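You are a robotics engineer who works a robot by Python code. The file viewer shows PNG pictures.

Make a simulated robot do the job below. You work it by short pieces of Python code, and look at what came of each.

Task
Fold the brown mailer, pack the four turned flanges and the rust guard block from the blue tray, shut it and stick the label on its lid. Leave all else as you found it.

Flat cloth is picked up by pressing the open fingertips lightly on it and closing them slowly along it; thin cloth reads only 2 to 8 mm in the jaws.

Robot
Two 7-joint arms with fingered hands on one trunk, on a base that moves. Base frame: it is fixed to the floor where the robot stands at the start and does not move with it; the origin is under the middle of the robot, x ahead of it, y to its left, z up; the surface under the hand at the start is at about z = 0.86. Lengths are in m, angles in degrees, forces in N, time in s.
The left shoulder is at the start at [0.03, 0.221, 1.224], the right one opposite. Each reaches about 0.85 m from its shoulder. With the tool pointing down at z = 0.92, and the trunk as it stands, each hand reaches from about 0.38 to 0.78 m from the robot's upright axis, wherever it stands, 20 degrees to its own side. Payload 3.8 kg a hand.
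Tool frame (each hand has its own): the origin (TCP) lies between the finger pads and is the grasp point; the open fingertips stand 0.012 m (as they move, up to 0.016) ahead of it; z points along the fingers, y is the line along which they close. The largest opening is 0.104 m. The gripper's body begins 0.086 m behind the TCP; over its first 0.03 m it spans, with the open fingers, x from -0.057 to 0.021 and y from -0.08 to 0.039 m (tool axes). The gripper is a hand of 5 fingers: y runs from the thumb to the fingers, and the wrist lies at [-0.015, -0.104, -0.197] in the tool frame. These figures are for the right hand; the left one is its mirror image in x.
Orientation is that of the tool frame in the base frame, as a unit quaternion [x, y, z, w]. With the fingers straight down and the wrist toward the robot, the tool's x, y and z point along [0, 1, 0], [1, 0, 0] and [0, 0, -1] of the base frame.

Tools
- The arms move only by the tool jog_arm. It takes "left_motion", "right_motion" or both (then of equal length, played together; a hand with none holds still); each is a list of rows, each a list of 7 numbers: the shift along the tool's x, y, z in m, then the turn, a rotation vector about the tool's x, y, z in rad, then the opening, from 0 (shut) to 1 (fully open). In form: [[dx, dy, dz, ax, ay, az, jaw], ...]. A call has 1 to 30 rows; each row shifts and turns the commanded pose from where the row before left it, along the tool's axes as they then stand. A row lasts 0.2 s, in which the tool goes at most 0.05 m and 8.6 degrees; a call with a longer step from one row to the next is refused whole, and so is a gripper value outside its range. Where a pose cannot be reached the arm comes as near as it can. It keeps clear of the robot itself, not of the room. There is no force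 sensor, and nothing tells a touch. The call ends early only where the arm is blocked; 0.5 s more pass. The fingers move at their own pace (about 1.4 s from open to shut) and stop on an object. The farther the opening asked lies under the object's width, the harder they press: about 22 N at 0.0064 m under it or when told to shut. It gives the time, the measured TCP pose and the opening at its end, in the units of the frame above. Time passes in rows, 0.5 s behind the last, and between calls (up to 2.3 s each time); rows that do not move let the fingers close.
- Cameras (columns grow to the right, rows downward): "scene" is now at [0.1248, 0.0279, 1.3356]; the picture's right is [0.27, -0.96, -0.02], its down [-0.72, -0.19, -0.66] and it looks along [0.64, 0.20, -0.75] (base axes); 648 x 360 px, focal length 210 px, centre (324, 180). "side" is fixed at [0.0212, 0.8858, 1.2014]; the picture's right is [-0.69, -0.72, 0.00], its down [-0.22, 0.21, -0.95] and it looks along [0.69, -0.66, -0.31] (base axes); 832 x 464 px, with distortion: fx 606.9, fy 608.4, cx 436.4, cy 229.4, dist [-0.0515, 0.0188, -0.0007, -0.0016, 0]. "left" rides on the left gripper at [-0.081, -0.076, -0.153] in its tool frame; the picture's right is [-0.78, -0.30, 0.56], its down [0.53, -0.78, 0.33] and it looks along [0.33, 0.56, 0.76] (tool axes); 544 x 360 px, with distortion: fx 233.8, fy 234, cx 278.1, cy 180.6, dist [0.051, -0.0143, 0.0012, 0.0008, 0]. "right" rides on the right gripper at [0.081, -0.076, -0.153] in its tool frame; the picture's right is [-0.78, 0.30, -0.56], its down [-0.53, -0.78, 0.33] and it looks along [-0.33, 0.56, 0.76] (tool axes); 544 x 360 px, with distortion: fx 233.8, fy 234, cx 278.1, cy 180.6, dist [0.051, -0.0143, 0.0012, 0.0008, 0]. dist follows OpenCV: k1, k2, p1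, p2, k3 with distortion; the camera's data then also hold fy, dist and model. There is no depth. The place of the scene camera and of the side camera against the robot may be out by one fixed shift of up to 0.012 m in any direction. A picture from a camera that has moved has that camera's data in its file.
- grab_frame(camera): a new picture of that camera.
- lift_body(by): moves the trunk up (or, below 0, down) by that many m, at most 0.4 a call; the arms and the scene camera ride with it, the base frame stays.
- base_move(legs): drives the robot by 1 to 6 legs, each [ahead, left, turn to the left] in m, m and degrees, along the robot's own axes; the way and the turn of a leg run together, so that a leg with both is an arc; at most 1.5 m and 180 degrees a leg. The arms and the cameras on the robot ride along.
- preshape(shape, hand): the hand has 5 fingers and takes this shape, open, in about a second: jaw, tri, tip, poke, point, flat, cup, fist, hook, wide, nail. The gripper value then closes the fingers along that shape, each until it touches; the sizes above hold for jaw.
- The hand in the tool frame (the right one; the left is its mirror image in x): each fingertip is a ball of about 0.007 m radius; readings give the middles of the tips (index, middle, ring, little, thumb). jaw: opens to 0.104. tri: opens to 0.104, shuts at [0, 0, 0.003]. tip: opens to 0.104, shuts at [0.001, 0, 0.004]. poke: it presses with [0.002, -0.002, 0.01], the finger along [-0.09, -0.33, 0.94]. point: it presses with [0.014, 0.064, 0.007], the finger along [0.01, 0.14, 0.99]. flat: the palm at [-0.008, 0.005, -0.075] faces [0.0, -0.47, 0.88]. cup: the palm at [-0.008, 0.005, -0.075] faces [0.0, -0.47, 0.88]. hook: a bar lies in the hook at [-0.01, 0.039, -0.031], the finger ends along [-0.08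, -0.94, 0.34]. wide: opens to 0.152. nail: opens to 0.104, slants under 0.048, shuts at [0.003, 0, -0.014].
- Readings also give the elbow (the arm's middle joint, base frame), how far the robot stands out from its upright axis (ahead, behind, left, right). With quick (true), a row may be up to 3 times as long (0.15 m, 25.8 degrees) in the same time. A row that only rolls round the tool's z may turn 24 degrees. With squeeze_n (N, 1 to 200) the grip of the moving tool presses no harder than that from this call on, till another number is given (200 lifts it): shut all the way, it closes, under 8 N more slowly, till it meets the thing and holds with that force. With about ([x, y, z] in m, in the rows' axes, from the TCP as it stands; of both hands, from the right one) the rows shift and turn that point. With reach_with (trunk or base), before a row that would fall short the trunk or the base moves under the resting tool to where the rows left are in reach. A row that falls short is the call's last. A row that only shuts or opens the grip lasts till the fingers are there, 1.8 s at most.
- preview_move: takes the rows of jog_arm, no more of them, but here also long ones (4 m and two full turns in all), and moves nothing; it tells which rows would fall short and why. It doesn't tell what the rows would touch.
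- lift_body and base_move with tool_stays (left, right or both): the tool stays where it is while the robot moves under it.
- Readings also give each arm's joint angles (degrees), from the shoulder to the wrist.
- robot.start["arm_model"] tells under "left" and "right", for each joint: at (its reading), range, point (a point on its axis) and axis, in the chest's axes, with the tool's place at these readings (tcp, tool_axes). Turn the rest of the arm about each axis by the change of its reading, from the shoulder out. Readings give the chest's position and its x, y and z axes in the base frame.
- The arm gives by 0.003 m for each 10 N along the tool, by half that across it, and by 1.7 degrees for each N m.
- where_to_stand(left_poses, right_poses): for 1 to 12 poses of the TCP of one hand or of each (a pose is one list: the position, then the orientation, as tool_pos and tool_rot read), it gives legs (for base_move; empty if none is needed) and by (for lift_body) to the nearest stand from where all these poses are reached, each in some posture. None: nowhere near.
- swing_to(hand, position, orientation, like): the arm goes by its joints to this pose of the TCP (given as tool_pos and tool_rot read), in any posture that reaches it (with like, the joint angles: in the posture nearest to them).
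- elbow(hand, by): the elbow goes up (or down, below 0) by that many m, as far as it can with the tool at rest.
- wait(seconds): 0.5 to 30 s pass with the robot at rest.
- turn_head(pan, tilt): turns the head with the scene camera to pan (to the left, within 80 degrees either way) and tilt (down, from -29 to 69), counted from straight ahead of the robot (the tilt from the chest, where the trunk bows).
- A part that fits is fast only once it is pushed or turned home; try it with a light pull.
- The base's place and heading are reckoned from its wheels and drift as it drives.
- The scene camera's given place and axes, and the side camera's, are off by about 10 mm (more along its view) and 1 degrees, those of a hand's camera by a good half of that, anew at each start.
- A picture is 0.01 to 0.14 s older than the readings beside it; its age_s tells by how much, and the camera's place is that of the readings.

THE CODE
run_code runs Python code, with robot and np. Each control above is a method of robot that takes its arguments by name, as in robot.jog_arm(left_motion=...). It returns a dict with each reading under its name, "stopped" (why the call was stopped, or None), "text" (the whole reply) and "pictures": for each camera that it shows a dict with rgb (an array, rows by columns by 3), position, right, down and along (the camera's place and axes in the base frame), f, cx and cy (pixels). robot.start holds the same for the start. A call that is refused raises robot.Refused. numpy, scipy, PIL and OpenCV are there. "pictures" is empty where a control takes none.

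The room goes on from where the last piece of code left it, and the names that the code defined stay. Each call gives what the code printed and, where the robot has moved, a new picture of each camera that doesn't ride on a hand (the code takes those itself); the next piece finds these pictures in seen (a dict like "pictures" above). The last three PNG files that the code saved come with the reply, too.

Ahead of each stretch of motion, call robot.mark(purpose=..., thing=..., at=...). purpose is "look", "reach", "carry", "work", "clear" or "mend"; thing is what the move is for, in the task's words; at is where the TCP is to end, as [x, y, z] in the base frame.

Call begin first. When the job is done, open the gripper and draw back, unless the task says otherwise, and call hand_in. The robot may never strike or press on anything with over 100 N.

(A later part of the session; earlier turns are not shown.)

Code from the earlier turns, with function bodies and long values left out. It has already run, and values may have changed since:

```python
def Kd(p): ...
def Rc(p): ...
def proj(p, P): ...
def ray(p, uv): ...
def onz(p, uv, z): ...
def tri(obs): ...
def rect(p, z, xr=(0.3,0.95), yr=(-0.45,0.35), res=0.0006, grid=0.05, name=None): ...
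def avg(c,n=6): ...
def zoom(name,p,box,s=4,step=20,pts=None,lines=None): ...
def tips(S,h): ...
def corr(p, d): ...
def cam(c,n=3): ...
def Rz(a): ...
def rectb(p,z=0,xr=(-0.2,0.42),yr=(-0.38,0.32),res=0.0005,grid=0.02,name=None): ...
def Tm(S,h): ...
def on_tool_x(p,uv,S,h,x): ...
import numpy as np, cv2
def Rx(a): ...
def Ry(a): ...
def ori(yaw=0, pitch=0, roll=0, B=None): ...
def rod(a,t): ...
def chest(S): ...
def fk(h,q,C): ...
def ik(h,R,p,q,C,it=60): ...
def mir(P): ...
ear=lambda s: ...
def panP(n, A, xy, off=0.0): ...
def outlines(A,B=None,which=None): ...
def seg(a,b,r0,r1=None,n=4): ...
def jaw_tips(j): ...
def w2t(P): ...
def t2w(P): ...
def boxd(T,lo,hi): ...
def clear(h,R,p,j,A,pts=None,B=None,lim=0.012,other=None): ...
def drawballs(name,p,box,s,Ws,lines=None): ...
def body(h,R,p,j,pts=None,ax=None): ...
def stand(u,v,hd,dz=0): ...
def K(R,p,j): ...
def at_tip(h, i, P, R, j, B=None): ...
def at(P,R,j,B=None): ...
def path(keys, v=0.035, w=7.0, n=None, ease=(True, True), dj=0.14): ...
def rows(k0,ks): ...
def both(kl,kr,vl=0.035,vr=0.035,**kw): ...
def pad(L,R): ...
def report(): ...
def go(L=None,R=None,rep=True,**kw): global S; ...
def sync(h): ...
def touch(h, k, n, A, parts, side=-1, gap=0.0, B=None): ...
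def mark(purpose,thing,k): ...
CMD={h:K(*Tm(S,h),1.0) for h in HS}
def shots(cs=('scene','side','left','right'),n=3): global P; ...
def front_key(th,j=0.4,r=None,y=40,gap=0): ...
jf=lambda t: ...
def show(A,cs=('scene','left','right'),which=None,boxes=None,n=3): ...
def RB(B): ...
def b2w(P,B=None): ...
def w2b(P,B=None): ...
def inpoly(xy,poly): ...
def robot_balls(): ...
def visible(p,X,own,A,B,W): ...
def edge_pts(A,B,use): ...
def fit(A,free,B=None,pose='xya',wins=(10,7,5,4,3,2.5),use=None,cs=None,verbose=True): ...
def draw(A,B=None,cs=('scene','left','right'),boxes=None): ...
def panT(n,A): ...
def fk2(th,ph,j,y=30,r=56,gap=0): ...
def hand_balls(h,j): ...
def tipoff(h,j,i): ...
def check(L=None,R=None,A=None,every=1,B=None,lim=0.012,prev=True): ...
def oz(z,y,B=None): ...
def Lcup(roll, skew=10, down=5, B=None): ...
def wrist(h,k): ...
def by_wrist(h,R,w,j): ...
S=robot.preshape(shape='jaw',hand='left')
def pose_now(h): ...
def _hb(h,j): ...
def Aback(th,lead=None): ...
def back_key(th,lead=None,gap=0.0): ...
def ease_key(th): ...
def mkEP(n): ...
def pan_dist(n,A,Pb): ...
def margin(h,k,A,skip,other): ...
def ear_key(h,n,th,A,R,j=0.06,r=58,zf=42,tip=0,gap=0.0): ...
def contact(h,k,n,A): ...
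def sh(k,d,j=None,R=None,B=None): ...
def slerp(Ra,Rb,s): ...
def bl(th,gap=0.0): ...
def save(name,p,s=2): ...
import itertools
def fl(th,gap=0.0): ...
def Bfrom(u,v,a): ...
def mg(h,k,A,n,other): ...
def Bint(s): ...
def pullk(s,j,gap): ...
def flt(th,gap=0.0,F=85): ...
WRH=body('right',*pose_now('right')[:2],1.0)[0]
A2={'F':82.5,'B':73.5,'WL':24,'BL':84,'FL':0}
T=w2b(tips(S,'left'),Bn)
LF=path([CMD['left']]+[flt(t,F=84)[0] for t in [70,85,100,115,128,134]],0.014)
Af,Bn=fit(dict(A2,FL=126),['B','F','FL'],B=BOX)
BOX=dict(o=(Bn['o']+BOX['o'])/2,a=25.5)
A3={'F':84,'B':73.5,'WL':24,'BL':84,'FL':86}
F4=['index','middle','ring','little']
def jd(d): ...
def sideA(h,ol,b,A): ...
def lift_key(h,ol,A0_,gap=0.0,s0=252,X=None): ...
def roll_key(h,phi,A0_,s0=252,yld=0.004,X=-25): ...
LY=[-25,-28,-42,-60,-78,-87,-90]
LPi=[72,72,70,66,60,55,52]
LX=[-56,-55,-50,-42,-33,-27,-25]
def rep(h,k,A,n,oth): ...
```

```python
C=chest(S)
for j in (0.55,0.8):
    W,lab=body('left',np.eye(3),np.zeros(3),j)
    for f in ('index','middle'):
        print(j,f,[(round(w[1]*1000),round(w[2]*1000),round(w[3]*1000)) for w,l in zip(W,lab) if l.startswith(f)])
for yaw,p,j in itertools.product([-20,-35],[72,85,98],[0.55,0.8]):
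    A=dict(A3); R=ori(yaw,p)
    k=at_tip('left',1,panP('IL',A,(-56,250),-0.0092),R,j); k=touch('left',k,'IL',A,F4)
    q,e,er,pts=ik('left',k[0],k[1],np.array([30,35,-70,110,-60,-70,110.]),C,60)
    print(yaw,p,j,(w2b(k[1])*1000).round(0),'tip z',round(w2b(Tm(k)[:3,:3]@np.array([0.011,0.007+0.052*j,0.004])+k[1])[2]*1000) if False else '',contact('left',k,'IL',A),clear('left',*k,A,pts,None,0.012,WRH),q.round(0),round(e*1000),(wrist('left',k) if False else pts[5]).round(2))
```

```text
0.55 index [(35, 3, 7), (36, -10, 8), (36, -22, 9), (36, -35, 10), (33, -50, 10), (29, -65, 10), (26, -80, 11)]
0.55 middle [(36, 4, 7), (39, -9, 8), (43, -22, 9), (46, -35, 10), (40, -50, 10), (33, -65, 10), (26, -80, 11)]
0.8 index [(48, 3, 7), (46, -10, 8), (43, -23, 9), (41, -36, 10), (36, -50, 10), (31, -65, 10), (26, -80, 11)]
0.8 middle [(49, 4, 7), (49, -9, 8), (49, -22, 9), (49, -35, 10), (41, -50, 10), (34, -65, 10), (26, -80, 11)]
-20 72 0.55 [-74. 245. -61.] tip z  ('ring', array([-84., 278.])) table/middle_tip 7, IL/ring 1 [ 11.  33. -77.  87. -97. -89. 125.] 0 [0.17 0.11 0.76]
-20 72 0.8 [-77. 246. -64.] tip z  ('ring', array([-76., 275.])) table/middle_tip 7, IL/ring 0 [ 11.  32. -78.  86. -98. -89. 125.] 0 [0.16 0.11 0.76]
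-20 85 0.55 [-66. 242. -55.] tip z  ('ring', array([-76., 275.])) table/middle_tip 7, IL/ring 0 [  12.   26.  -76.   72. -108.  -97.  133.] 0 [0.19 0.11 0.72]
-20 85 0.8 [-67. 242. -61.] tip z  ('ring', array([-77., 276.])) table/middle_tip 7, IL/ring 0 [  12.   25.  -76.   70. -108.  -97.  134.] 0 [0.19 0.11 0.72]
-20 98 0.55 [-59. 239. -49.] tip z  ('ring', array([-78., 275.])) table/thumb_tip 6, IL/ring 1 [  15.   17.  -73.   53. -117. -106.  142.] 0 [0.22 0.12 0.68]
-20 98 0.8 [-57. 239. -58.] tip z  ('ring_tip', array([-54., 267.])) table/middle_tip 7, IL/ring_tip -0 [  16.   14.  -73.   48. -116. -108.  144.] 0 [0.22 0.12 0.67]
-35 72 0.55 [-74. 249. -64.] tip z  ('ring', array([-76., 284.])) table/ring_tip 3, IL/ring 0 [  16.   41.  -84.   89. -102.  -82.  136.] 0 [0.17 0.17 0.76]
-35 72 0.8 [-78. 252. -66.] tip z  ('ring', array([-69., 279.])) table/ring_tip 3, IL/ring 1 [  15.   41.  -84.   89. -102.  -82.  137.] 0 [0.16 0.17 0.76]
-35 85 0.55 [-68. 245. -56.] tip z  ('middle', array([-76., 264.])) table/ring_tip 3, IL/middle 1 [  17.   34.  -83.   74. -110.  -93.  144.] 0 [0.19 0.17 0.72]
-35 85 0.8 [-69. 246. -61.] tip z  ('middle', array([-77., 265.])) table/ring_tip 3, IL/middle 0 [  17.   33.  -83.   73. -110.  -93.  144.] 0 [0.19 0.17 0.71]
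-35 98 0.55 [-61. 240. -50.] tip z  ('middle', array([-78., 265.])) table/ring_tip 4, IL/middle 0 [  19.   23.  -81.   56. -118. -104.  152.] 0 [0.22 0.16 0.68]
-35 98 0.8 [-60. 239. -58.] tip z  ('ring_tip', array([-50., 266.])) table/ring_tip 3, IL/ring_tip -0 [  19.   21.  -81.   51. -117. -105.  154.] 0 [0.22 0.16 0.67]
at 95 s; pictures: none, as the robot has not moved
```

```python
LT=[0,10,25,42,60,75,90]
LY=[-28,-31,-44,-61,-78,-87,-90]; LPi=[75,75,72,67,60,55,52]; LX=[-57,-56,-50,-42,-33,-27,-25]; LJ=[0.7,0.7,0.66,0.6,0.55,0.55,0.55]; LS=[244,244,246,249,252,252,252]
def lift_key(h,ol,A0_,gap=0.0,ds=0):
    sg=1 if h=='left' else -1; n='IL' if sg>0 else 'IR'; f=lambda v: np.interp(ol,LT,v)
    A=sideA(h,ol,min(36,36*ol/42),A0_)
    k=at_tip(h,1,panP(n,A,(f(LX),sg*(f(LS)+ds)),-0.0092),ori(sg*f(LY),f(LPi)),f(LJ))
    return touch(h,k,n,A,F4,gap=gap),A
for ol in LT:
    k,A=lift_key('left',ol,A3); print(ol,end=' '); rep('left',k,A,'IL',WRH)
ku=lift_key('left',0,A3,gap=0.007)[0]
keys=[CMD['left'],flt(112,F=84)[0],flt(92,F=84)[0],at((-0.040,0.116,0.070),ori(-84,17,6),0.25),at((-0.052,0.135,0.108),ori(-70,24,3),0.38),at((-0.105,0.195,0.095),ori(-48,44),0.6),at((-0.140,0.240,0.0),ori(-34,66),0.7),sh(ku,(-0.040,0.008,0.003)),ku]
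LA=path(keys,0.030,w=7.5)
print(len(LA))
check(LA,None,A3,lim=0.010)
```

```text
0 [-75. 241. -63.] j0.70 ('ring', array([-73., 271.])) table/ring_tip 5, IL/ring 1
10 [-74. 244. -29.] j0.70 ('middle', array([-77., 259.])) IL/middle 0
25 [-69. 240.  15.] j0.66 ('index_tip', array([-62., 238.])) IL/index_tip -0
42 [-61. 218.  61.] j0.60 ('index_tip', array([-57., 247.])) IL/index_tip -0
60 [-48. 187.  90.] j0.55 ('index_tip', array([-50., 252.])) IL/index_tip -0
75 [-39. 156.  98.] j0.55 ('index_tip', array([-44., 252.])) IL/index_tip -0
90 [-36. 125.  98.] j0.55 ('middle_tip', array([-25., 252.])) IL/middle_tip 0
19
0 l [-40.  85.  44.] j0.18 [  84.   39. -102.   93.  120.  -27.  -51.]  FL/thumb -9
1 l [-37.  98.  44.] j0.18 [  90.   42. -111.  100.  109.  -18.  -38.]  FL/thumb -7
2 l [-37. 111.  44.] j0.18 [  95.   44. -117.  108.   65.  -13.    8.]  FL/thumb_tip -7
3 l [-39. 115.  59.] j0.22 [  87.   48. -107.  112.   54.  -21.   20.]  FL/thumb_tip -1
4 l [-42. 120.  83.] j0.29 [ 82.  52. -98. 118.  44. -27.  32.]  FL/thumb_tip 7
5 l [-48. 129. 104.] j0.35 [ 76.  56. -91. 124.  32. -32.  44.]  
6 l [-56. 140. 108.] j0.41 [ 68.  59. -86. 130.  18. -36.  56.]  
7 l [-69. 155. 106.] j0.47 [ 58.  61. -82. 135.   1. -41.  68.]  
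8 l [-83. 171. 103.] j0.53 [ 47.  63. -80. 140. -18. -47.  79.]  
9 l [-98. 187.  98.] j0.58 [ 39.  63. -80. 142. -36. -54.  88.]  
10 l [-110.  200.   91.] j0.61 [ 32.  63. -82. 141. -52. -59.  95.]  
11 l [-123.  214.   71.] j0.65 [ 25.  60. -86. 136. -69. -66. 102.]  
12 l [-135.  227.   42.] j0.68 [ 20.  55. -88. 128. -83. -73. 109.]  
13 l [-140.  237.   11.] j0.70 [ 16.  50. -89. 117. -93. -80. 115.]  
14 l [-137.  243.  -19.] j0.70 [ 14.  44. -89. 106. -98. -86. 120.]  
15 l [-127.  247.  -52.] j0.70 [  13.   38.  -88.   92. -101.  -91.  126.]  
16 l [-114.  249.  -68.] j0.70 [  13.   35.  -86.   85. -102.  -93.  130.]  
17 l [-91. 245. -70.] j0.70 [  14.   34.  -85.   84. -101.  -90.  132.]  
18 l [-75. 241. -71.] j0.70 [  15.   34.  -83.   82. -100.  -89.  133.]  table/ring_tip 5, IL/ring 7
left hand would fall short: row 15, 16, 17 (row 15: the arm would meet the robot's body; short by 0.027 m and 5.0 degrees; the last pose is in reach with the trunk moved by -0.15 m; with reach_with the robot looks for a place from which the rows are in reach)
at 95 s; pictures: scene, side
```

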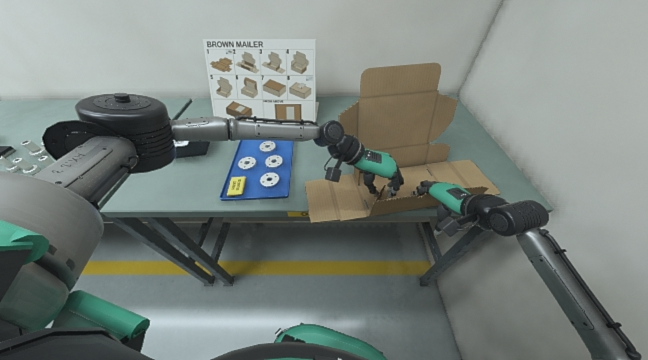

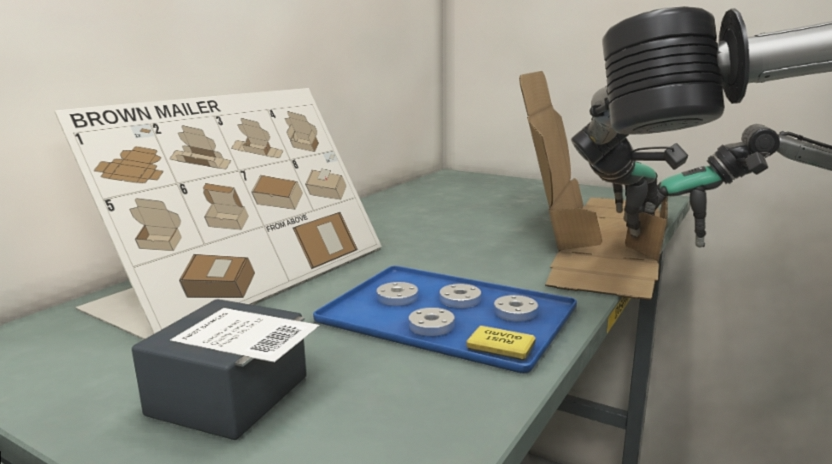

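```python
def under(h,yaw,p,j,s0,roll=0,mt=0.005,B=None):
    sg=1 if h=='left' else -1; n='IL' if sg>0 else 'IR'; X=-50
    for it in range(3):
        k=at_tip(h,1,panP(n,A3,(X,sg*s0),-0.0092),ori(sg*yaw,p,sg*roll),j); k=touch(h,k,n,A3,F4)
        W,lab=body(h,*sh(k,(0,0,-0.004))); T=w2t(W[:,:3]); d=(boxd(T,(0,-0.4,-0.07),(0.66,2,0))-W[:,3]).min()
        X+=(d-mt)*1000
    return k,X
def pv(h,ks):
    t=robot.preview_move(**{h+'_motion':rows(CMD[h],ks).tolist()})['text']
    return ' '.join(l for l in t.split('\n') if 'fingertips' not in l)[:150]
via=[at((-0.052,0.135,0.108),ori(-70,24,3),0.38),at((-0.105,0.215,0.095),ori(-55,48),0.5)]
for yaw,p,j in itertools.product([-40,-50,-60],[60,75],[0.1,0.6]):
    k,X=under('left',yaw,p,j,245)
    ku=sh(k,(0,0,-0.007)); kp=sh(ku,(-0.028,0.010,0))
    print(yaw,p,j,round(X),(w2b(k[1])*1000).round(0),contact('left',k,'IL',A3),pv('left',via+[sh(kp,(0,0,0.05)),kp,ku]))
```

```text
-40 60 0.1 -60 [-75. 243. -59.] ('ring', array([-77., 280.])) every row is in reach
-40 60 0.6 -61 [-85. 251. -69.] ('ring', array([-74., 278.])) left hand would fall short: row 4, 5 (row 4: the arm would meet the robot's body; short by 0.006 m and 0.0 degrees; the last pose is in reach with the
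-40 75 0.1 -60 [-72. 241. -59.] ('ring', array([-73., 277.])) left hand would fall short: row 3, 4, 5 (row 3: the arm would meet the robot's body; short by 0.004 m and 1.0 degrees; the last pose is in reach with 
-40 75 0.6 -60 [-78. 245. -63.] ('ring', array([-78., 282.])) left hand would fall short: row 3, 4, 5 (row 3: the arm would meet the robot's body; short by 0.005 m and 1.0 degrees; the last pose is in reach with 
-50 60 0.1 -65 [-80. 245. -59.] ('ring', array([-76., 283.])) every row is in reach
-50 60 0.6 -63 [-86. 255. -69.] ('ring', array([-71., 280.])) every row is in reach
-50 75 0.1 -63 [-76. 243. -59.] ('ring', array([-71., 279.])) every row is in reach
-50 75 0.6 -63 [-80. 248. -63.] ('ring', array([-74., 284.])) every row is in reach
-60 60 0.1 -71 [-85. 248. -59.] ('ring', array([-74., 284.])) every row is in reach
-60 60 0.6 -68 [-89. 259. -69.] ('ring', array([-70., 281.])) every row is in reach
-60 75 0.1 -69 [-82. 246. -59.] ('ring', array([-71., 280.])) every row is in reach
-60 75 0.6 -67 [-83. 251. -62.] ('ring', array([-71., 286.])) every row is in reach
at 95 s; pictures: scene, side
```

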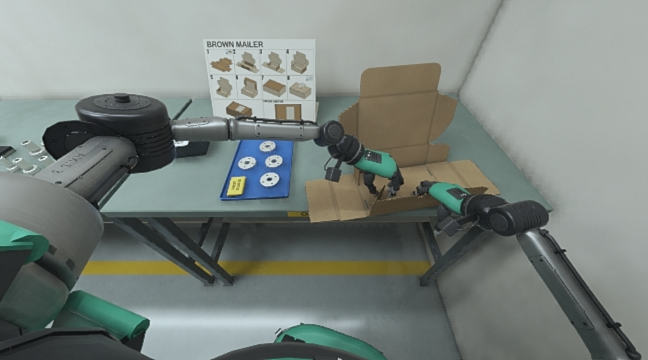

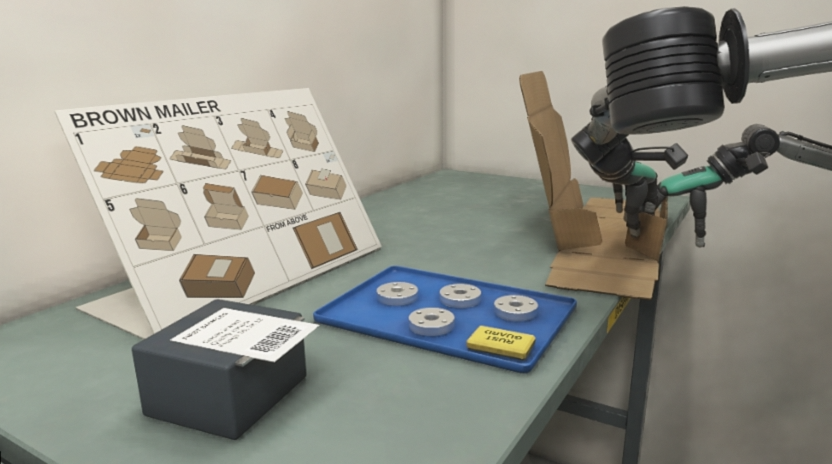

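```python
LT=[0,5,12,25,42,60,75,90]
LY=[-50,-50,-52,-58,-68,-80,-87,-90]; LPi=[77,77,77,74,68,60,55,52]; LX=[-66,-65,-58,-50,-42,-33,-27,-25]; LJ=[0.6,0.6,0.6,0.58,0.55,0.55,0.55,0.55]; LS=[236,236,237,241,247,252,252,252]
for ol in LT:
    k,A=lift_key('left',ol,A3); print(ol,end=' '); rep('left',k,A,'IL',WRH)
ku=lift_key('left',0,A3,gap=0.008)[0]
keys=[CMD['left'],flt(112,F=84)[0],flt(92,F=84)[0],at((-0.040,0.116,0.070),ori(-86,17,6),0.25),at((-0.052,0.135,0.108),ori(-74,24,3),0.38),at((-0.100,0.200,0.095),ori(-58,44),0.55),at((-0.128,0.245,0.0),ori(-52,66),0.6),sh(ku,(-0.034,0.010,0.006)),ku]
LA=path(keys,0.030,w=7.5)
print(len(LA))
check(LA,None,A3,lim=0.010)
```

```text
0 [-82. 238. -63.] j0.60 ('ring', array([-78., 276.])) table/ring_tip 7, IL/ring 0
5 [-81. 241. -45.] j0.60 ('ring', array([-77., 278.])) table/ring_tip 6, IL/ring 0
12 [-74. 241. -21.] j0.60 ('middle', array([-80., 269.])) IL/middle 0
25 [-67. 238.  16.] j0.58 ('index_tip', array([-65., 235.])) IL/index_tip -0
42 [-59. 216.  62.] j0.55 ('index_tip', array([-58., 246.])) IL/index_tip -0
60 [-48. 187.  90.] j0.55 ('index_tip', array([-50., 252.])) IL/index_tip -0
75 [-39. 156.  98.] j0.55 ('index_tip', array([-44., 252.])) IL/index_tip -0
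90 [-36. 125.  98.] j0.55 ('middle_tip', array([-25., 252.])) IL/middle_tip 0
18
0 l [-40.  84.  44.] j0.18 [  84.   39. -102.   93.  120.  -28.  -51.]  FL/thumb -9
1 l [-37.  98.  44.] j0.18 [  90.   42. -110.  100.  109.  -18.  -39.]  FL/thumb -7
2 l [-37. 110.  44.] j0.18 [  96.   43. -119.  107.   67.  -12.    7.]  FL/thumb_tip -7
3 l [-39. 115.  61.] j0.23 [  90.   48. -109.  112.   57.  -19.   18.]  FL/thumb_tip -0
4 l [-43. 121.  88.] j0.30 [  84.   53. -100.  118.   46.  -25.   30.]  
5 l [-50. 132. 107.] j0.37 [ 77.  58. -92. 125.  34. -29.  42.]  
6 l [-60. 147. 107.] j0.42 [ 66.  62. -86. 130.  17. -31.  55.]  
7 l [-75. 166. 104.] j0.48 [ 52.  66. -79. 136.  -5. -34.  70.]  
8 l [-90. 186. 100.] j0.53 [ 39.  69. -74. 140. -29. -36.  85.]  
9 l [-102.  203.   94.] j0.55 [ 28.  71. -73. 140. -51. -39. 100.]  
10 l [-112.  217.   77.] j0.57 [ 21.  70. -74. 137. -72. -44. 113.]  
11 l [-122.  231.   50.] j0.59 [ 16.  67. -77. 130. -90. -51. 124.]  
12 l [-128.  241.   19.] j0.60 [  13.   62.  -79.  120. -102.  -59.  132.]  
13 l [-127.  246.  -10.] j0.60 [  12.   56.  -81.  109. -110.  -67.  139.]  
14 l [-123.  248.  -43.] j0.60 [  13.   48.  -82.   95. -116.  -75.  145.]  
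15 l [-117.  248.  -66.] j0.60 [  14.   43.  -83.   85. -118.  -81.  150.]  
16 l [-98. 243. -71.] j0.60 [  16.   42.  -83.   82. -117.  -80.  152.]  
17 l [-82. 238. -72.] j0.60 [  18.   41.  -84.   80. -116.  -79.  153.]  table/ring_tip 7, IL/ring 8
left hand would fall short: row 15, 16 (row 15: the arm would meet the robot's body; short by 0.006 m and 1.0 degrees; another posture of the arm reaches the last pose; with reach_with the robot looks for a place from which the rows are in reach)
at 95 s; pictures: scene, side
```

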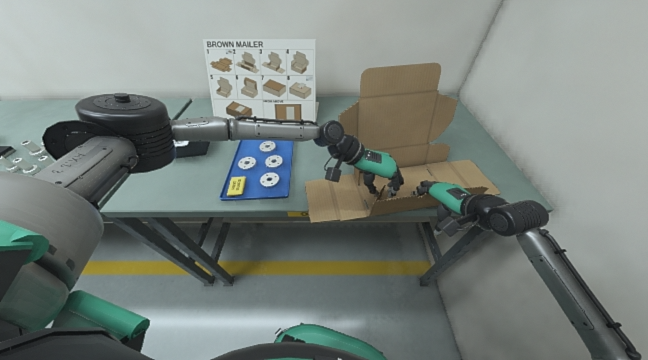

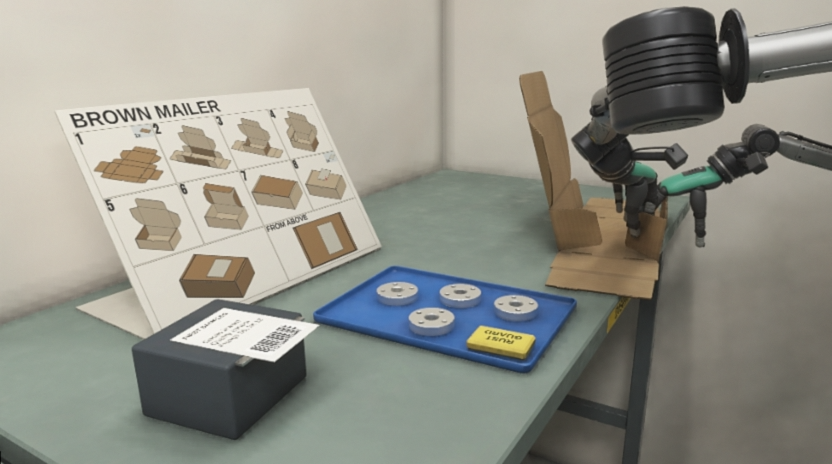

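```python
LY=[-54,-54,-55,-60,-69,-80,-87,-90]; LPi=[75,75,75,73,68,60,55,52]; LX=[-67,-66,-58,-50,-42,-33,-27,-25]; LS=[237,237,238,241,247,252,252,252]
for ol in LT[:4]:
    k,A=lift_key('left',ol,A3); print(ol,end=' '); rep('left',k,A,'IL',WRH)
ku=lift_key('left',0,A3,gap=0.008)[0]
keys=[CMD['left'],flt(112,F=84)[0],flt(92,F=84)[0],at((-0.040,0.116,0.070),ori(-86,17,6),0.25),at((-0.052,0.135,0.108),ori(-76,24,3),0.38),at((-0.095,0.210,0.095),ori(-64,44),0.55),at((-0.120,0.262,0.0),ori(-58,64),0.6),sh(ku,(-0.028,0.028,0.008),R=ori(-56,73)),ku]
LA=path(keys,0.030,w=7.5)
print(len(LA))
check(LA,None,A3,lim=0.012,every=1)
```

```text
0 [-84. 242. -65.] j0.60 ('ring', array([-76., 277.])) table/ring_tip 7, IL/ring 0
5 [-83. 244. -46.] j0.60 ('ring', array([-75., 279.])) table/ring_tip 6, IL/ring 0
12 [-75. 244. -22.] j0.60 ('middle', array([-78., 272.])) IL/middle 0
25 [-67. 239.  17.] j0.58 ('index_tip', array([-65., 236.])) IL/index_tip -0
17
0 l [-40.  85.  44.] j0.18 [  84.   39. -103.   93.  119.  -27.  -51.]  FL/thumb -10
1 l [-37.  98.  44.] j0.18 [  91.   42. -111.  100.  109.  -18.  -37.]  FL/thumb -8
2 l [-37. 111.  44.] j0.18 [  95.   44. -116.  108.   64.  -13.    9.]  FL/thumb_tip -6
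3 l [-39. 115.  66.] j0.24 [  89.   49. -107.  112.   56.  -20.   19.]  FL/thumb_tip 1
4 l [-45. 124.  95.] j0.32 [ 83.  54. -99. 120.  44. -25.  32.]  
5 l [-54. 139. 108.] j0.39 [ 74.  60. -91. 126.  30. -27.  45.]  
6 l [-68. 162. 106.] j0.46 [ 59.  66. -82. 133.   8. -26.  60.]  
7 l [-84. 189. 101.] j0.52 [ 38.  72. -70. 138. -22. -25.  81.]  
8 l [-96. 211.  94.] j0.55 [ 20.  75. -61. 139. -54. -27. 105.]  
9 l [-105.  229.   78.] j0.57 [ 11.  75. -60. 136. -80. -33. 124.]  
10 l [-114.  244.   51.] j0.59 [  6.  72. -64. 130. -98. -42. 136.]  
11 l [-120.  257.   20.] j0.60 [   5.   67.  -67.  121. -110.  -51.  143.]  
12 l [-119.  264.   -9.] j0.60 [   5.   62.  -70.  111. -117.  -58.  149.]  
13 l [-115.  268.  -44.] j0.60 [   7.   55.  -73.   98. -123.  -67.  155.]  IL/ring_tip 4
14 l [-112.  269.  -66.] j0.60 [   8.   49.  -75.   89. -125.  -73.  157.]  
15 l [-96. 254. -72.] j0.60 [  11.   45.  -76.   84. -124.  -74.  158.]  
16 l [-84. 242. -73.] j0.60 [  14.   43.  -77.   81. -123.  -74.  158.]  table/ring_tip 7, IL/ring 8
every row is in reach
at 95 s; pictures: scene, side
```

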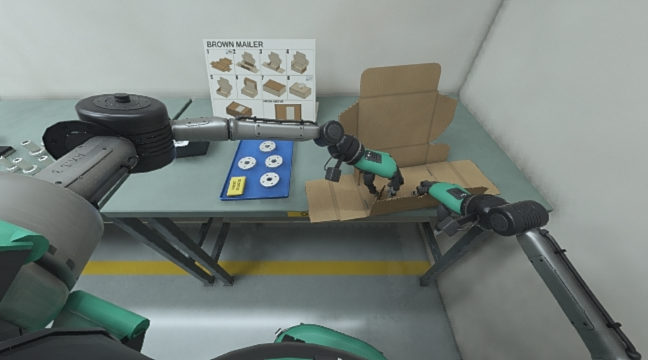

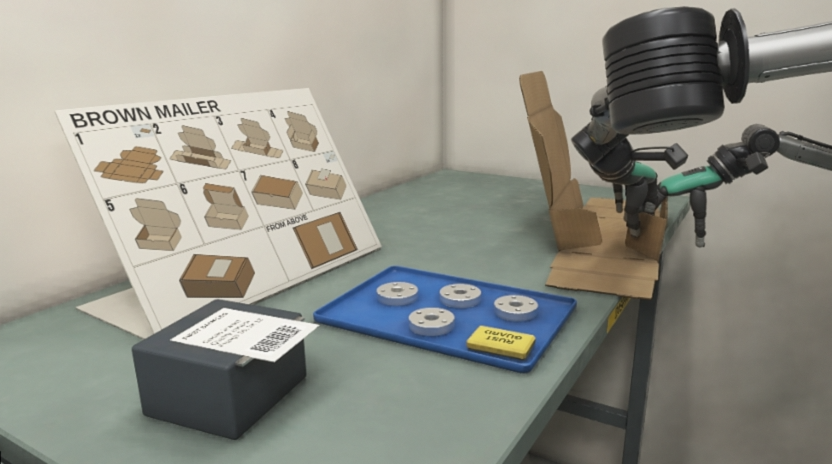

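```python
keys=[CMD['left'],flt(110,F=84)[0],flt(84,F=84)[0],at((-0.040,0.122,0.070),ori(-82,17,6),0.27),at((-0.052,0.140,0.108),ori(-75,24,3),0.38),at((-0.098,0.212,0.095),ori(-64,44),0.55),at((-0.128,0.270,0.0),ori(-59,64),0.6),sh(ku,(-0.034,0.036,0.006),R=ori(-57,73)),ku]
LA=path(keys,0.030,w=7.5)
check(LA,None,A3,lim=0.012,every=1)
t=robot.preview_move(left_motion=rows(CMD['left'],LA).tolist())['text']
if 'every row is in reach' in t:
    mark('reach','left side wall of the brown mailer',LA[-1])
    go(LA)
    shots()
    Af,Bn=fit(A3,['B','F','FL','BL'],B=BOX)
    draw(Af,Bn)
```

```text
0 l [-41.  84.  44.] j0.18 [  84.   39. -103.   93.  119.  -27.  -51.]  FL/thumb -10
1 l [-37.  98.  44.] j0.18 [  90.   42. -111.  100.  109.  -18.  -38.]  FL/thumb -8
2 l [-36. 111.  44.] j0.18 [  95.   44. -116.  108.   65.  -14.    8.]  FL/thumb_tip -6
3 l [-38. 119.  45.] j0.18 [  83.   49. -104.  113.   45.  -24.   24.]  FL/thumb_tip 2
4 l [-41. 124.  77.] j0.29 [ 82.  52. -99. 117.  45. -26.  30.]  FL/thumb_tip 12
5 l [-49. 136. 106.] j0.36 [ 77.  58. -93. 124.  36. -28.  40.]  
6 l [-61. 154. 107.] j0.43 [ 66.  64. -86. 130.  18. -27.  53.]  
7 l [-78. 180. 103.] j0.49 [ 47.  70. -75. 136.  -9. -26.  72.]  
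8 l [-94. 205.  97.] j0.54 [ 27.  74. -65. 139. -42. -26.  96.]  
9 l [-105.  224.   87.] j0.56 [ 15.  76. -61. 138. -70. -30. 118.]  
10 l [-116.  242.   66.] j0.58 [  9.  75. -63. 134. -92. -38. 132.]  
11 l [-125.  257.   37.] j0.59 [   6.   72.  -67.  126. -106.  -47.  141.]  
12 l [-128.  268.    8.] j0.60 [   5.   67.  -70.  117. -115.  -55.  147.]  
13 l [-125.  274.  -23.] j0.60 [   6.   60.  -73.  106. -121.  -63.  152.]  
14 l [-121.  278.  -57.] j0.60 [   8.   53.  -75.   93. -125.  -71.  157.]  
15 l [-114.  274.  -69.] j0.60 [   9.   49.  -77.   87. -125.  -75.  158.]  
16 l [-96. 255. -73.] j0.60 [  12.   46.  -77.   83. -124.  -74.  158.]  
17 l [-84. 242. -73.] j0.60 [  14.   43.  -78.   81. -122.  -74.  158.]  table/ring_tip 7, IL/ring 8
every row is in reach
left box [-82.6 239.  -69.3] off cmd (box axes, mm) [ 1.3 -2.5  3.7] 0.1 deg w 0.0629 [4.8, 40.7, -63.0, 81.7, -132.2, -68.1, 162.2] elbow [-0.28  0.58  0.12]
right box [-91. -37.   1.] off cmd (box axes, mm) [ 2.1 -1.6  8. ] 1.7 deg w 0.0992 [12.8, 34.8, -22.0, 111.8, 36.9, -57.2, -0.5] elbow [-0.45 -0.17  0.12]
t 99.4 stopped None chest [-0.0114, -0.0009, 1.2269] [0.0024, -0.0018, -0.0]
fit table [82.2 -1.2  2.2] a 25.5 p 0.0 r 0.0 B=73.5(0.1) F=85.0(0.2) FL=86.3(1.2) BL=83.7(0.5) n [763, 599, 256, 230] med 0.61
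at 99 s; pictures: scene, side, a.png, b.png, c.png
```

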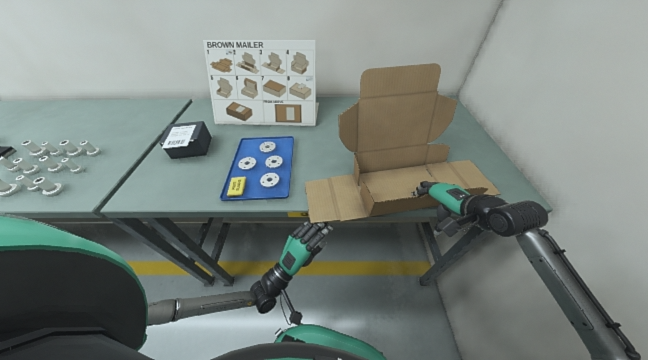

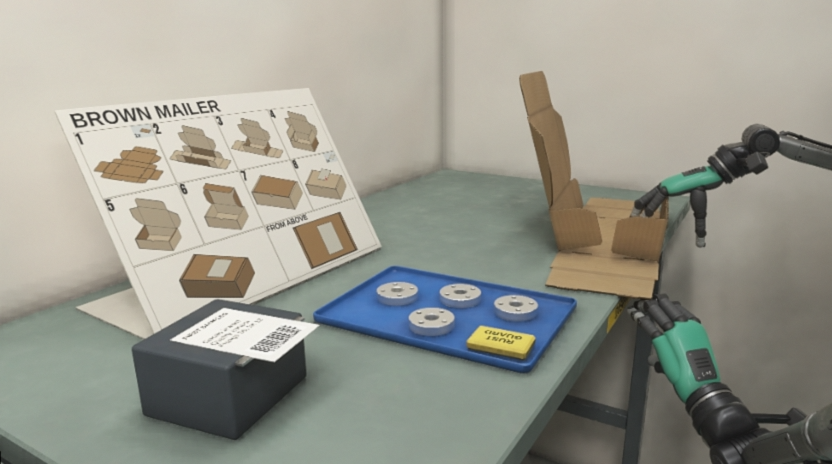

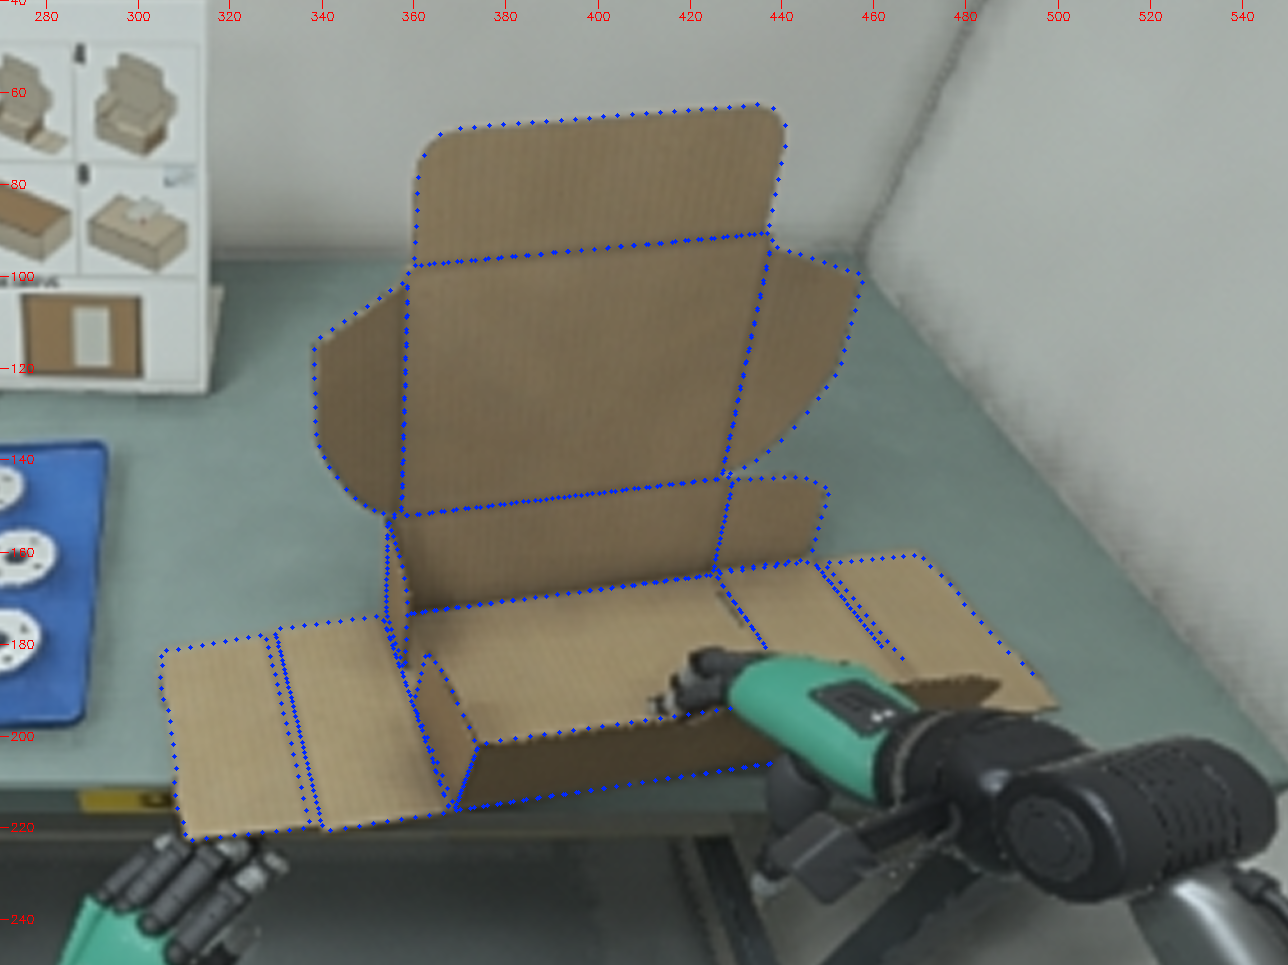

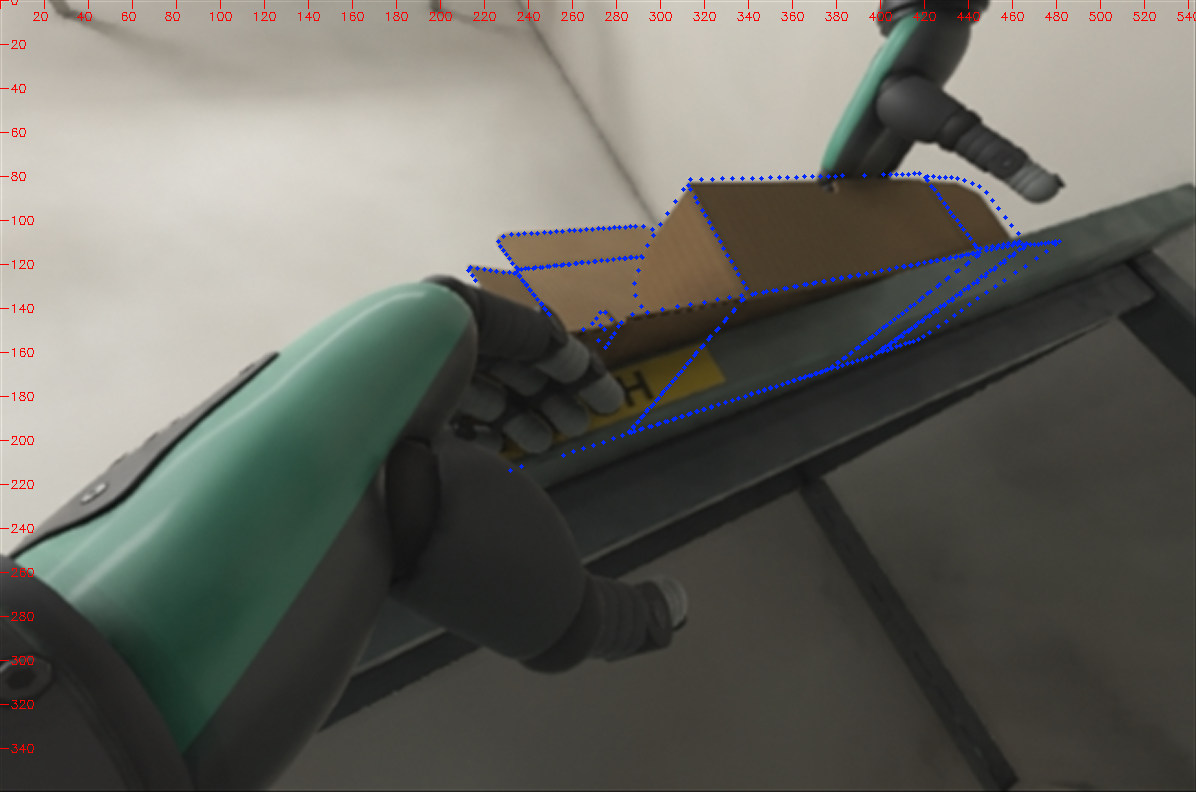

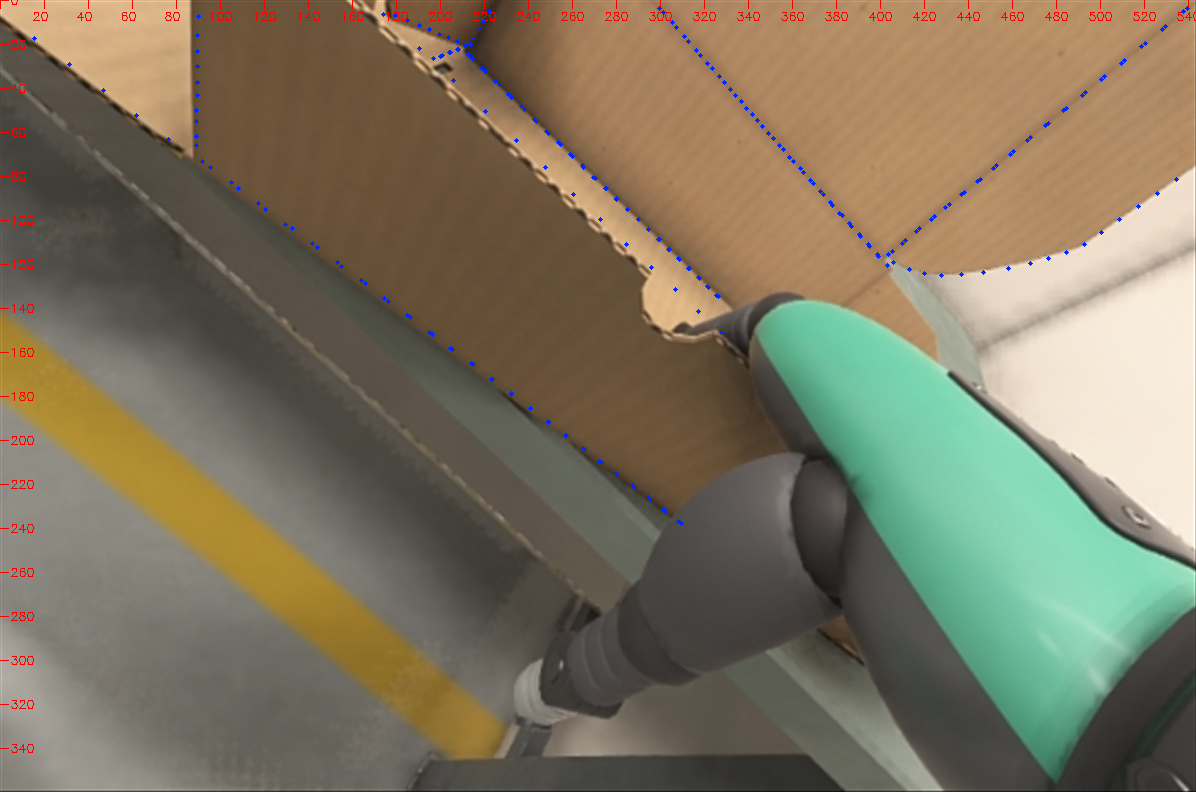

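```python
BOX=dict(o=Bn['o'].copy(),a=Bn['a']); A3['F']=85
keys=[CMD['left']]+[lift_key('left',ol,A3)[0] for ol in LT]
L1=path(keys,0.020,w=6)
print(len(L1))
L2=path([L1[-1]]+[roll_key('left',p,A3)[0] for p in [133,150,180,210,240,260,270]],0.02,w=7)
print(len(L2))
check(L1+L2,None,{'F':85,'B':74,'OL':0},every=1,lim=-0.05)
print([clear('left',*k,{'F':85,'B':74,'OL':170},None,None,0.008,None) for k in L1[:8]])
```

```text
15
10
0 l [-84. 242. -65.] j0.60 [   6.   42.  -65.   83. -130.  -69.  161.]  
1 l [-83. 244. -49.] j0.60 [   7.   45.  -67.   88. -128.  -68.  159.]  
2 l [-78. 245. -31.] j0.60 [   8.   49.  -68.   92. -125.  -67.  158.]  
3 l [-73. 243. -14.] j0.60 [  10.   52.  -69.   96. -124.  -65.  157.]  
4 l [-69. 241.   5.] j0.59 [  12.   55.  -70.  100. -122.  -62.  158.]  
5 l [-66. 237.  22.] j0.58 [  16.   59.  -71.  104. -121.  -59.  160.]  
6 l [-63. 230.  40.] j0.56 [  19.   62.  -72.  108. -120.  -55.  161.]  
7 l [-60. 220.  56.] j0.55 [  24.   64.  -73.  110. -120.  -50.  164.]  
8 l [-56. 210.  69.] j0.55 [  29.   66.  -75.  112. -121.  -44.  169.]  
9 l [-52. 198.  82.] j0.55 [  51.   68.  -94.  113. -117.  -42.  172.]  
10 l [-47. 184.  90.] j0.55 [  90.   60. -134.  113. -105.  -49.  172.]  
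11 l [-42. 167.  97.] j0.55 [ 103.   51. -147.  112.  -97.  -52.  172.] ERR 4 2 
12 l [-38. 149.  98.] j0.55 [ 105.   47. -147.  111.  -94.  -49.  172.] ERR 8 4 
13 l [-36. 134.  98.] j0.55 [ 106.   43. -147.  110.  -91.  -48.  172.] ERR 9 4 
14 l [-36. 125.  98.] j0.55 [ 106.   42. -147.  110.  -90.  -48.  172.] ERR 9 4 
15 l [-36. 117.  94.] j0.54 [ 108.   40. -147.  109.  -88.  -45.  172.] ERR 9 4 
16 l [-36. 106.  89.] j0.46 [ 110.   37. -147.  109.  -84.  -40.  172.] ERR 8 4 
17 l [-36. 102.  79.] j0.49 [  97.   50. -125.  108.  -94.  -15.  172.] ERR 18 5 
18 l [-36. 101.  70.] j0.49 [  97.   46. -124.  108.  -90.   -8.  172.] ERR 4 2 
19 l [-36. 101.  63.] j0.45 [  87.   48. -109.  105.  -76.    9.  153.]  
20 l [-36. 101.  56.] j0.40 [  98.   42. -120.  104.  -80.    9.  166.]  
21 l [-36. 103.  47.] j0.32 [ 104.   36. -126.  102.  -81.   12.  172.]  
22 l [-36. 108.  39.] j0.22 [ 109.   31. -131.  100.  -75.   14.  172.]  
23 l [-36. 114.  34.] j0.10 [ 110.   29. -133.  100.  -73.   15.  172.]  
24 l [-36. 117.  33.] j0.04 [ 111.   28. -134.  100.  -71.   16.  171.]  
left hand would fall short: row 12, 13 (row 12: joint 3, 7 at its end (1 is at the shoulder); short by 0.008 m and 3.0 degrees; another posture of the arm reaches the last pose; with reach_with the robot looks for a place from which the rows are in reach)
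['table/ring_tip 7', 'table/ring_tip 6', 'table/ring_tip 6', '', '', '', '', '']
at 99 s; pictures: scene, side
```

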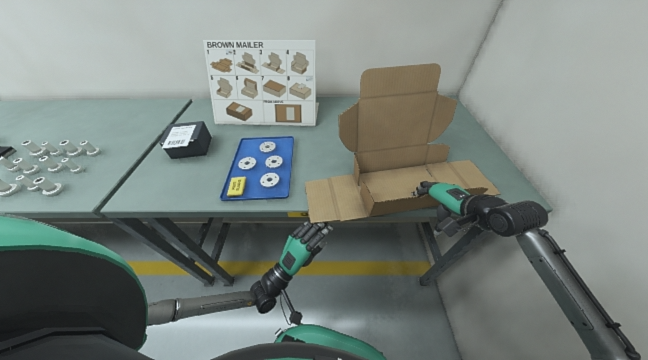

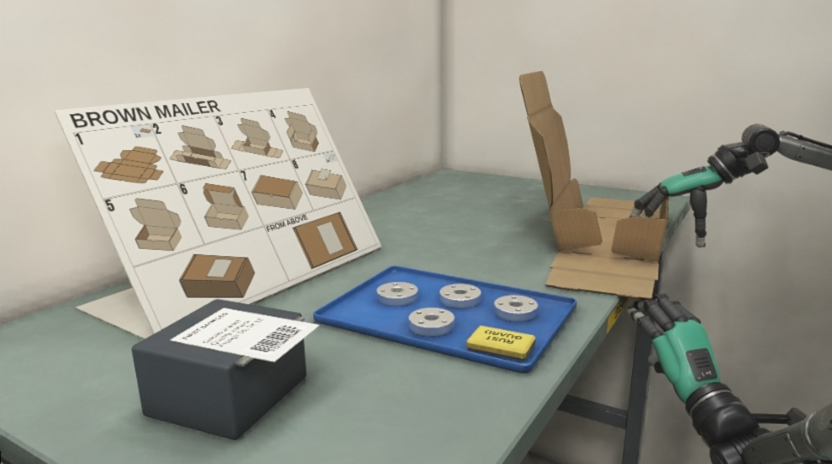

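```python
LY=[-54,-54,-54,-56,-60,-66,-73,-80]; LPi=[75,75,72,62,50,41,35,32]; LX=[-67,-66,-58,-48,-40,-33,-27,-25]; LJ=[0.6,0.6,0.6,0.6,0.58,0.55,0.55,0.55]
PH=[126,140,155,170,185,210,240,260,270]; PP=[32,31,29,27,24,16,7,2,0]; PY=[-80,-84,-88,-90,-90,-90,-90,-90,-90]
def roll_key(h,phi,A0_,s0=252,yld=0.004,X=-25,ol=90):
    sg=1 if h=='left' else -1; n='IL' if sg>0 else 'IR'
    A=sideA(h,ol,phi-ol,A0_); p=np.interp(phi,PH,PP)
    Pf=panP(n,A,(X,sg*s0),-0.0082)
    y=np.interp(phi,[150,185],[-0.012,yld])
    d=(0.123+0.0022+0.006-y-sg*Pf[1])/np.cos(np.radians(p))
    j=max(jd(d),np.interp(phi,[140,160],[0.55,0.0]))
    k=at_tip(h,1,Pf,ori(np.interp(phi,PH,PY)*sg,p),j)
    if phi<170: k=touch(h,k,n,A,F4,gap=-0.001)
    return k,A
for ol in LT:
    k,A=lift_key('left',ol,A3); print(ol,end=' '); rep('left',k,A,'IL',WRH)
for phi in PH:
    k,A=roll_key('left',phi,A3); print(phi,end=' '); rep('left',k,A,'IL',WRH)
keys=[CMD['left']]+[lift_key('left',ol,A3)[0] for ol in LT]
L1=path(keys,0.020,w=6)
L2=path([L1[-1]]+[roll_key('left',p,A3)[0] for p in PH[1:]],0.02,w=7)
print(len(L1),len(L2))
check(L1+L2,None,{'F':85,'B':74,'OL':0},every=1,lim=-0.05)
print([clear('left',*k,{'F':85,'B':74,'OL':170},None,None,0.008,None) for k in L1[:8]])
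```

```text
0 [-84. 242. -65.] j0.60 ('ring', array([-76., 277.])) table/ring_tip 7, IL/ring 0
5 [-83. 244. -46.] j0.60 ('ring', array([-75., 279.])) table/ring_tip 6, IL/ring 0
12 [-76. 246. -23.] j0.60 ('middle', array([-78., 271.])) table/ring_tip 10, IL/middle 0
25 [-69. 244.  19.] j0.60 ('index_tip', array([-63., 235.])) IL/index_tip -0
42 [-63. 225.  67.] j0.58 ('index_tip', array([-55., 246.])) IL/index_tip -0
60 [-55. 194.  98.] j0.55 ('index_tip', array([-49., 253.])) IL/index_tip -0
75 [-47. 164. 109.] j0.55 ('index_tip', array([-43., 254.])) IL/index_tip -0
90 [-41. 131. 109.] j0.55 ('index_tip', array([-42., 254.])) IL/index_tip -0
126 [-41. 130. 108.] j0.55 ('index_tip', array([-42., 254.])) IL/index_tip -1
140 [-39. 120. 101.] j0.55 ('index_tip', array([-42., 253.])) IL/index_tip -1
155 [-37. 111.  93.] j0.52 ('middle_tip', array([-25., 252.])) FL/thumb_tip 11, OL/thumb_tip 8, SL/thumb_tip 8, IL/middle_tip -1
170 [-36. 105.  84.] j0.50 ('middle_tip', array([-25., 252.])) FL/thumb_tip 5, OL/thumb_tip 2, SL/thumb_tip 5, IL/middle_tip 0
185 [-36. 100.  74.] j0.45 ('middle_tip', array([-25., 252.])) FL/thumb_tip -2, OL/thumb_tip -5, SL/thumb 2, IL/middle_tip 0
210 [-36. 100.  58.] j0.40 ('middle_tip', array([-25., 252.])) FL/thumb_tip -2, OL/thumb_tip -5, SL/thumb 5, IL/middle_tip 0
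240 [-36. 107.  41.] j0.26 ('middle_tip', array([-25., 252.])) FL/thumb_tip -3, OL/thumb_tip -5, SL/thumb 8, IL/middle_tip 0
260 [-36. 113.  35.] j0.12 ('index_tip', array([-42., 252.])) FL/thumb_tip -2, OL/thumb_tip -5, SL/thumb 9, IL/index_tip 0
270 [-36. 117.  33.] j0.04 ('index_tip', array([-42., 252.])) FL/thumb_tip -2, BL/little_tip 7, OL/thumb_tip -5, SL/thumb 10, IL/index_tip 0
15 8
0 l [-84. 242. -65.] j0.60 [   6.   42.  -65.   83. -130.  -69.  161.]  
1 l [-83. 244. -49.] j0.60 [   7.   45.  -67.   88. -128.  -68.  159.]  
2 l [-78. 246. -31.] j0.60 [   7.   50.  -67.   94. -124.  -65.  156.]  
3 l [-74. 246. -12.] j0.60 [   8.   54.  -66.  102. -119.  -60.  153.]  
4 l [-71. 245.   6.] j0.60 [   8.   60.  -65.  110. -113.  -53.  149.]  
5 l [-68. 243.  25.] j0.60 [   9.   64.  -63.  117. -106.  -46.  145.]  
6 l [-66. 237.  43.] j0.59 [ 10.  68. -61. 123. -97. -39. 139.]  
7 l [-64. 228.  60.] j0.58 [ 11.  70. -58. 127. -85. -32. 131.]  
8 l [-61. 219.  75.] j0.57 [ 14.  71. -56. 131. -70. -26. 120.]  
9 l [-58. 206.  90.] j0.56 [ 21.  72. -57. 132. -50. -21. 104.]  
10 l [-54. 191. 100.] j0.55 [ 35.  71. -65. 132. -29. -19.  88.]  
11 l [-49. 174. 108.] j0.55 [ 52.  69. -77. 130.  -7. -16.  73.]  
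12 l [-45. 156. 109.] j0.55 [ 66.  66. -88. 126.   8. -14.  63.]  
13 l [-43. 140. 109.] j0.55 [ 76.  62. -96. 122.  17. -11.  57.]  
14 l [-41. 131. 109.] j0.55 [  80.   60. -100.  120.   20.   -9.   55.]  
15 l [-40. 124. 104.] j0.55 [  85.   58. -105.  117.   23.   -6.   54.]  
16 l [-37. 112.  94.] j0.52 [  96.   51. -117.  111.   29.    1.   52.]  
17 l [-36. 101.  78.] j0.47 [ 102.   44. -125.  106.   31.    3.   55.]  
18 l [-36. 100.  63.] j0.42 [ 109.   37. -133.  104.   33.    3.   60.]  
19 l [-36. 102.  49.] j0.35 [ 115.   28. -141.  102.   36.    3.   66.]  
20 l [-36. 108.  39.] j0.22 [ 119.   20. -147.  101.   23.    5.   86.]  
21 l [-36. 114.  34.] j0.10 [ 120.   19. -147.  100.  -14.    6.  124.]  
22 l [-36. 117.  33.] j0.04 [ 120.   18. -147.  100.  -23.    7.  133.]  
every row is in reach
['table/ring_tip 7', 'table/ring_tip 6', 'table/ring_tip 5', '', '', '', '', '']
at 99 s; pictures: scene, side
```

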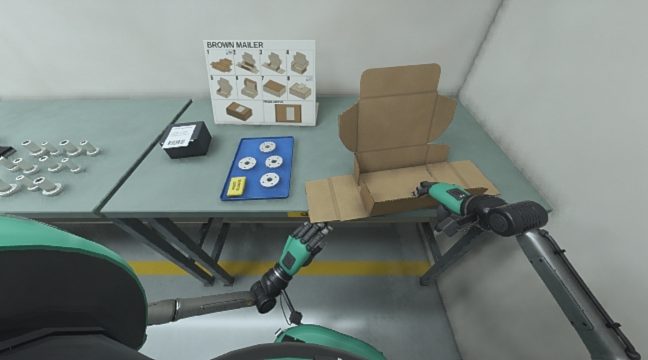

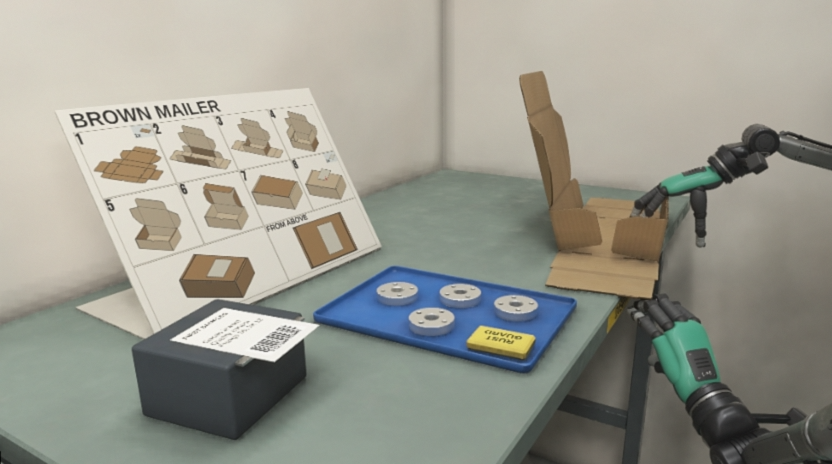

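```python
keys=[CMD['left']]+[lift_key('left',ol,A3)[0] for ol in LT[:5]]
L1=path(keys,0.018,w=5)
mark('work','left side wall of the brown mailer',roll_key('left',270,A3)[0])
go(L1)
shots()
A=lift_key('left',42,A3)[1]
Af,Bn=fit(A,['OL','SL','IL'],B=BOX,wins=(16,12,10,7,5,4,3,2.5))
T=w2b(tips(S,'left'),Bn); Rr,tt=panT('IL',Af); print((((T-tt)@Rr)*1000).round(0))
draw(Af,Bn)
```

```text
left box [-64.8 224.   70.1] off cmd (box axes, mm) [-1.9 -0.5  3.4] 0.1 deg w 0.0615 [-0.2, 67.0, -42.9, 129.7, -79.4, -24.2, 123.3] elbow [-0.26  0.67  0.23]
right box [-90.8 -36.3   0.5] off cmd (box axes, mm) [ 2.2 -1.4  7.5] 1.6 deg w 0.0992 [12.9, 34.8, -22.0, 111.8, 36.9, -57.3, -0.5] elbow [-0.45 -0.17  0.12]
t 101.9 stopped None chest [-0.0112, -0.0007, 1.2264] [0.0024, -0.0018, -0.0]
fit table [82.9 -0.9  2.2] a 25.1 p 0.0 r 0.0 OL=50.5(0.3) SL=23.5(4.6) IL=-9.6(4.6) n [748, 343, 395, 227] med 0.56
[[-59. 246.  -9.]
 [-44. 249. -17.]
 [-31. 257. -25.]
 [-23. 271. -34.]
 [-78. 213. -74.]]
at 102 s; pictures: scene, side, a.png, b.png, c.png
```

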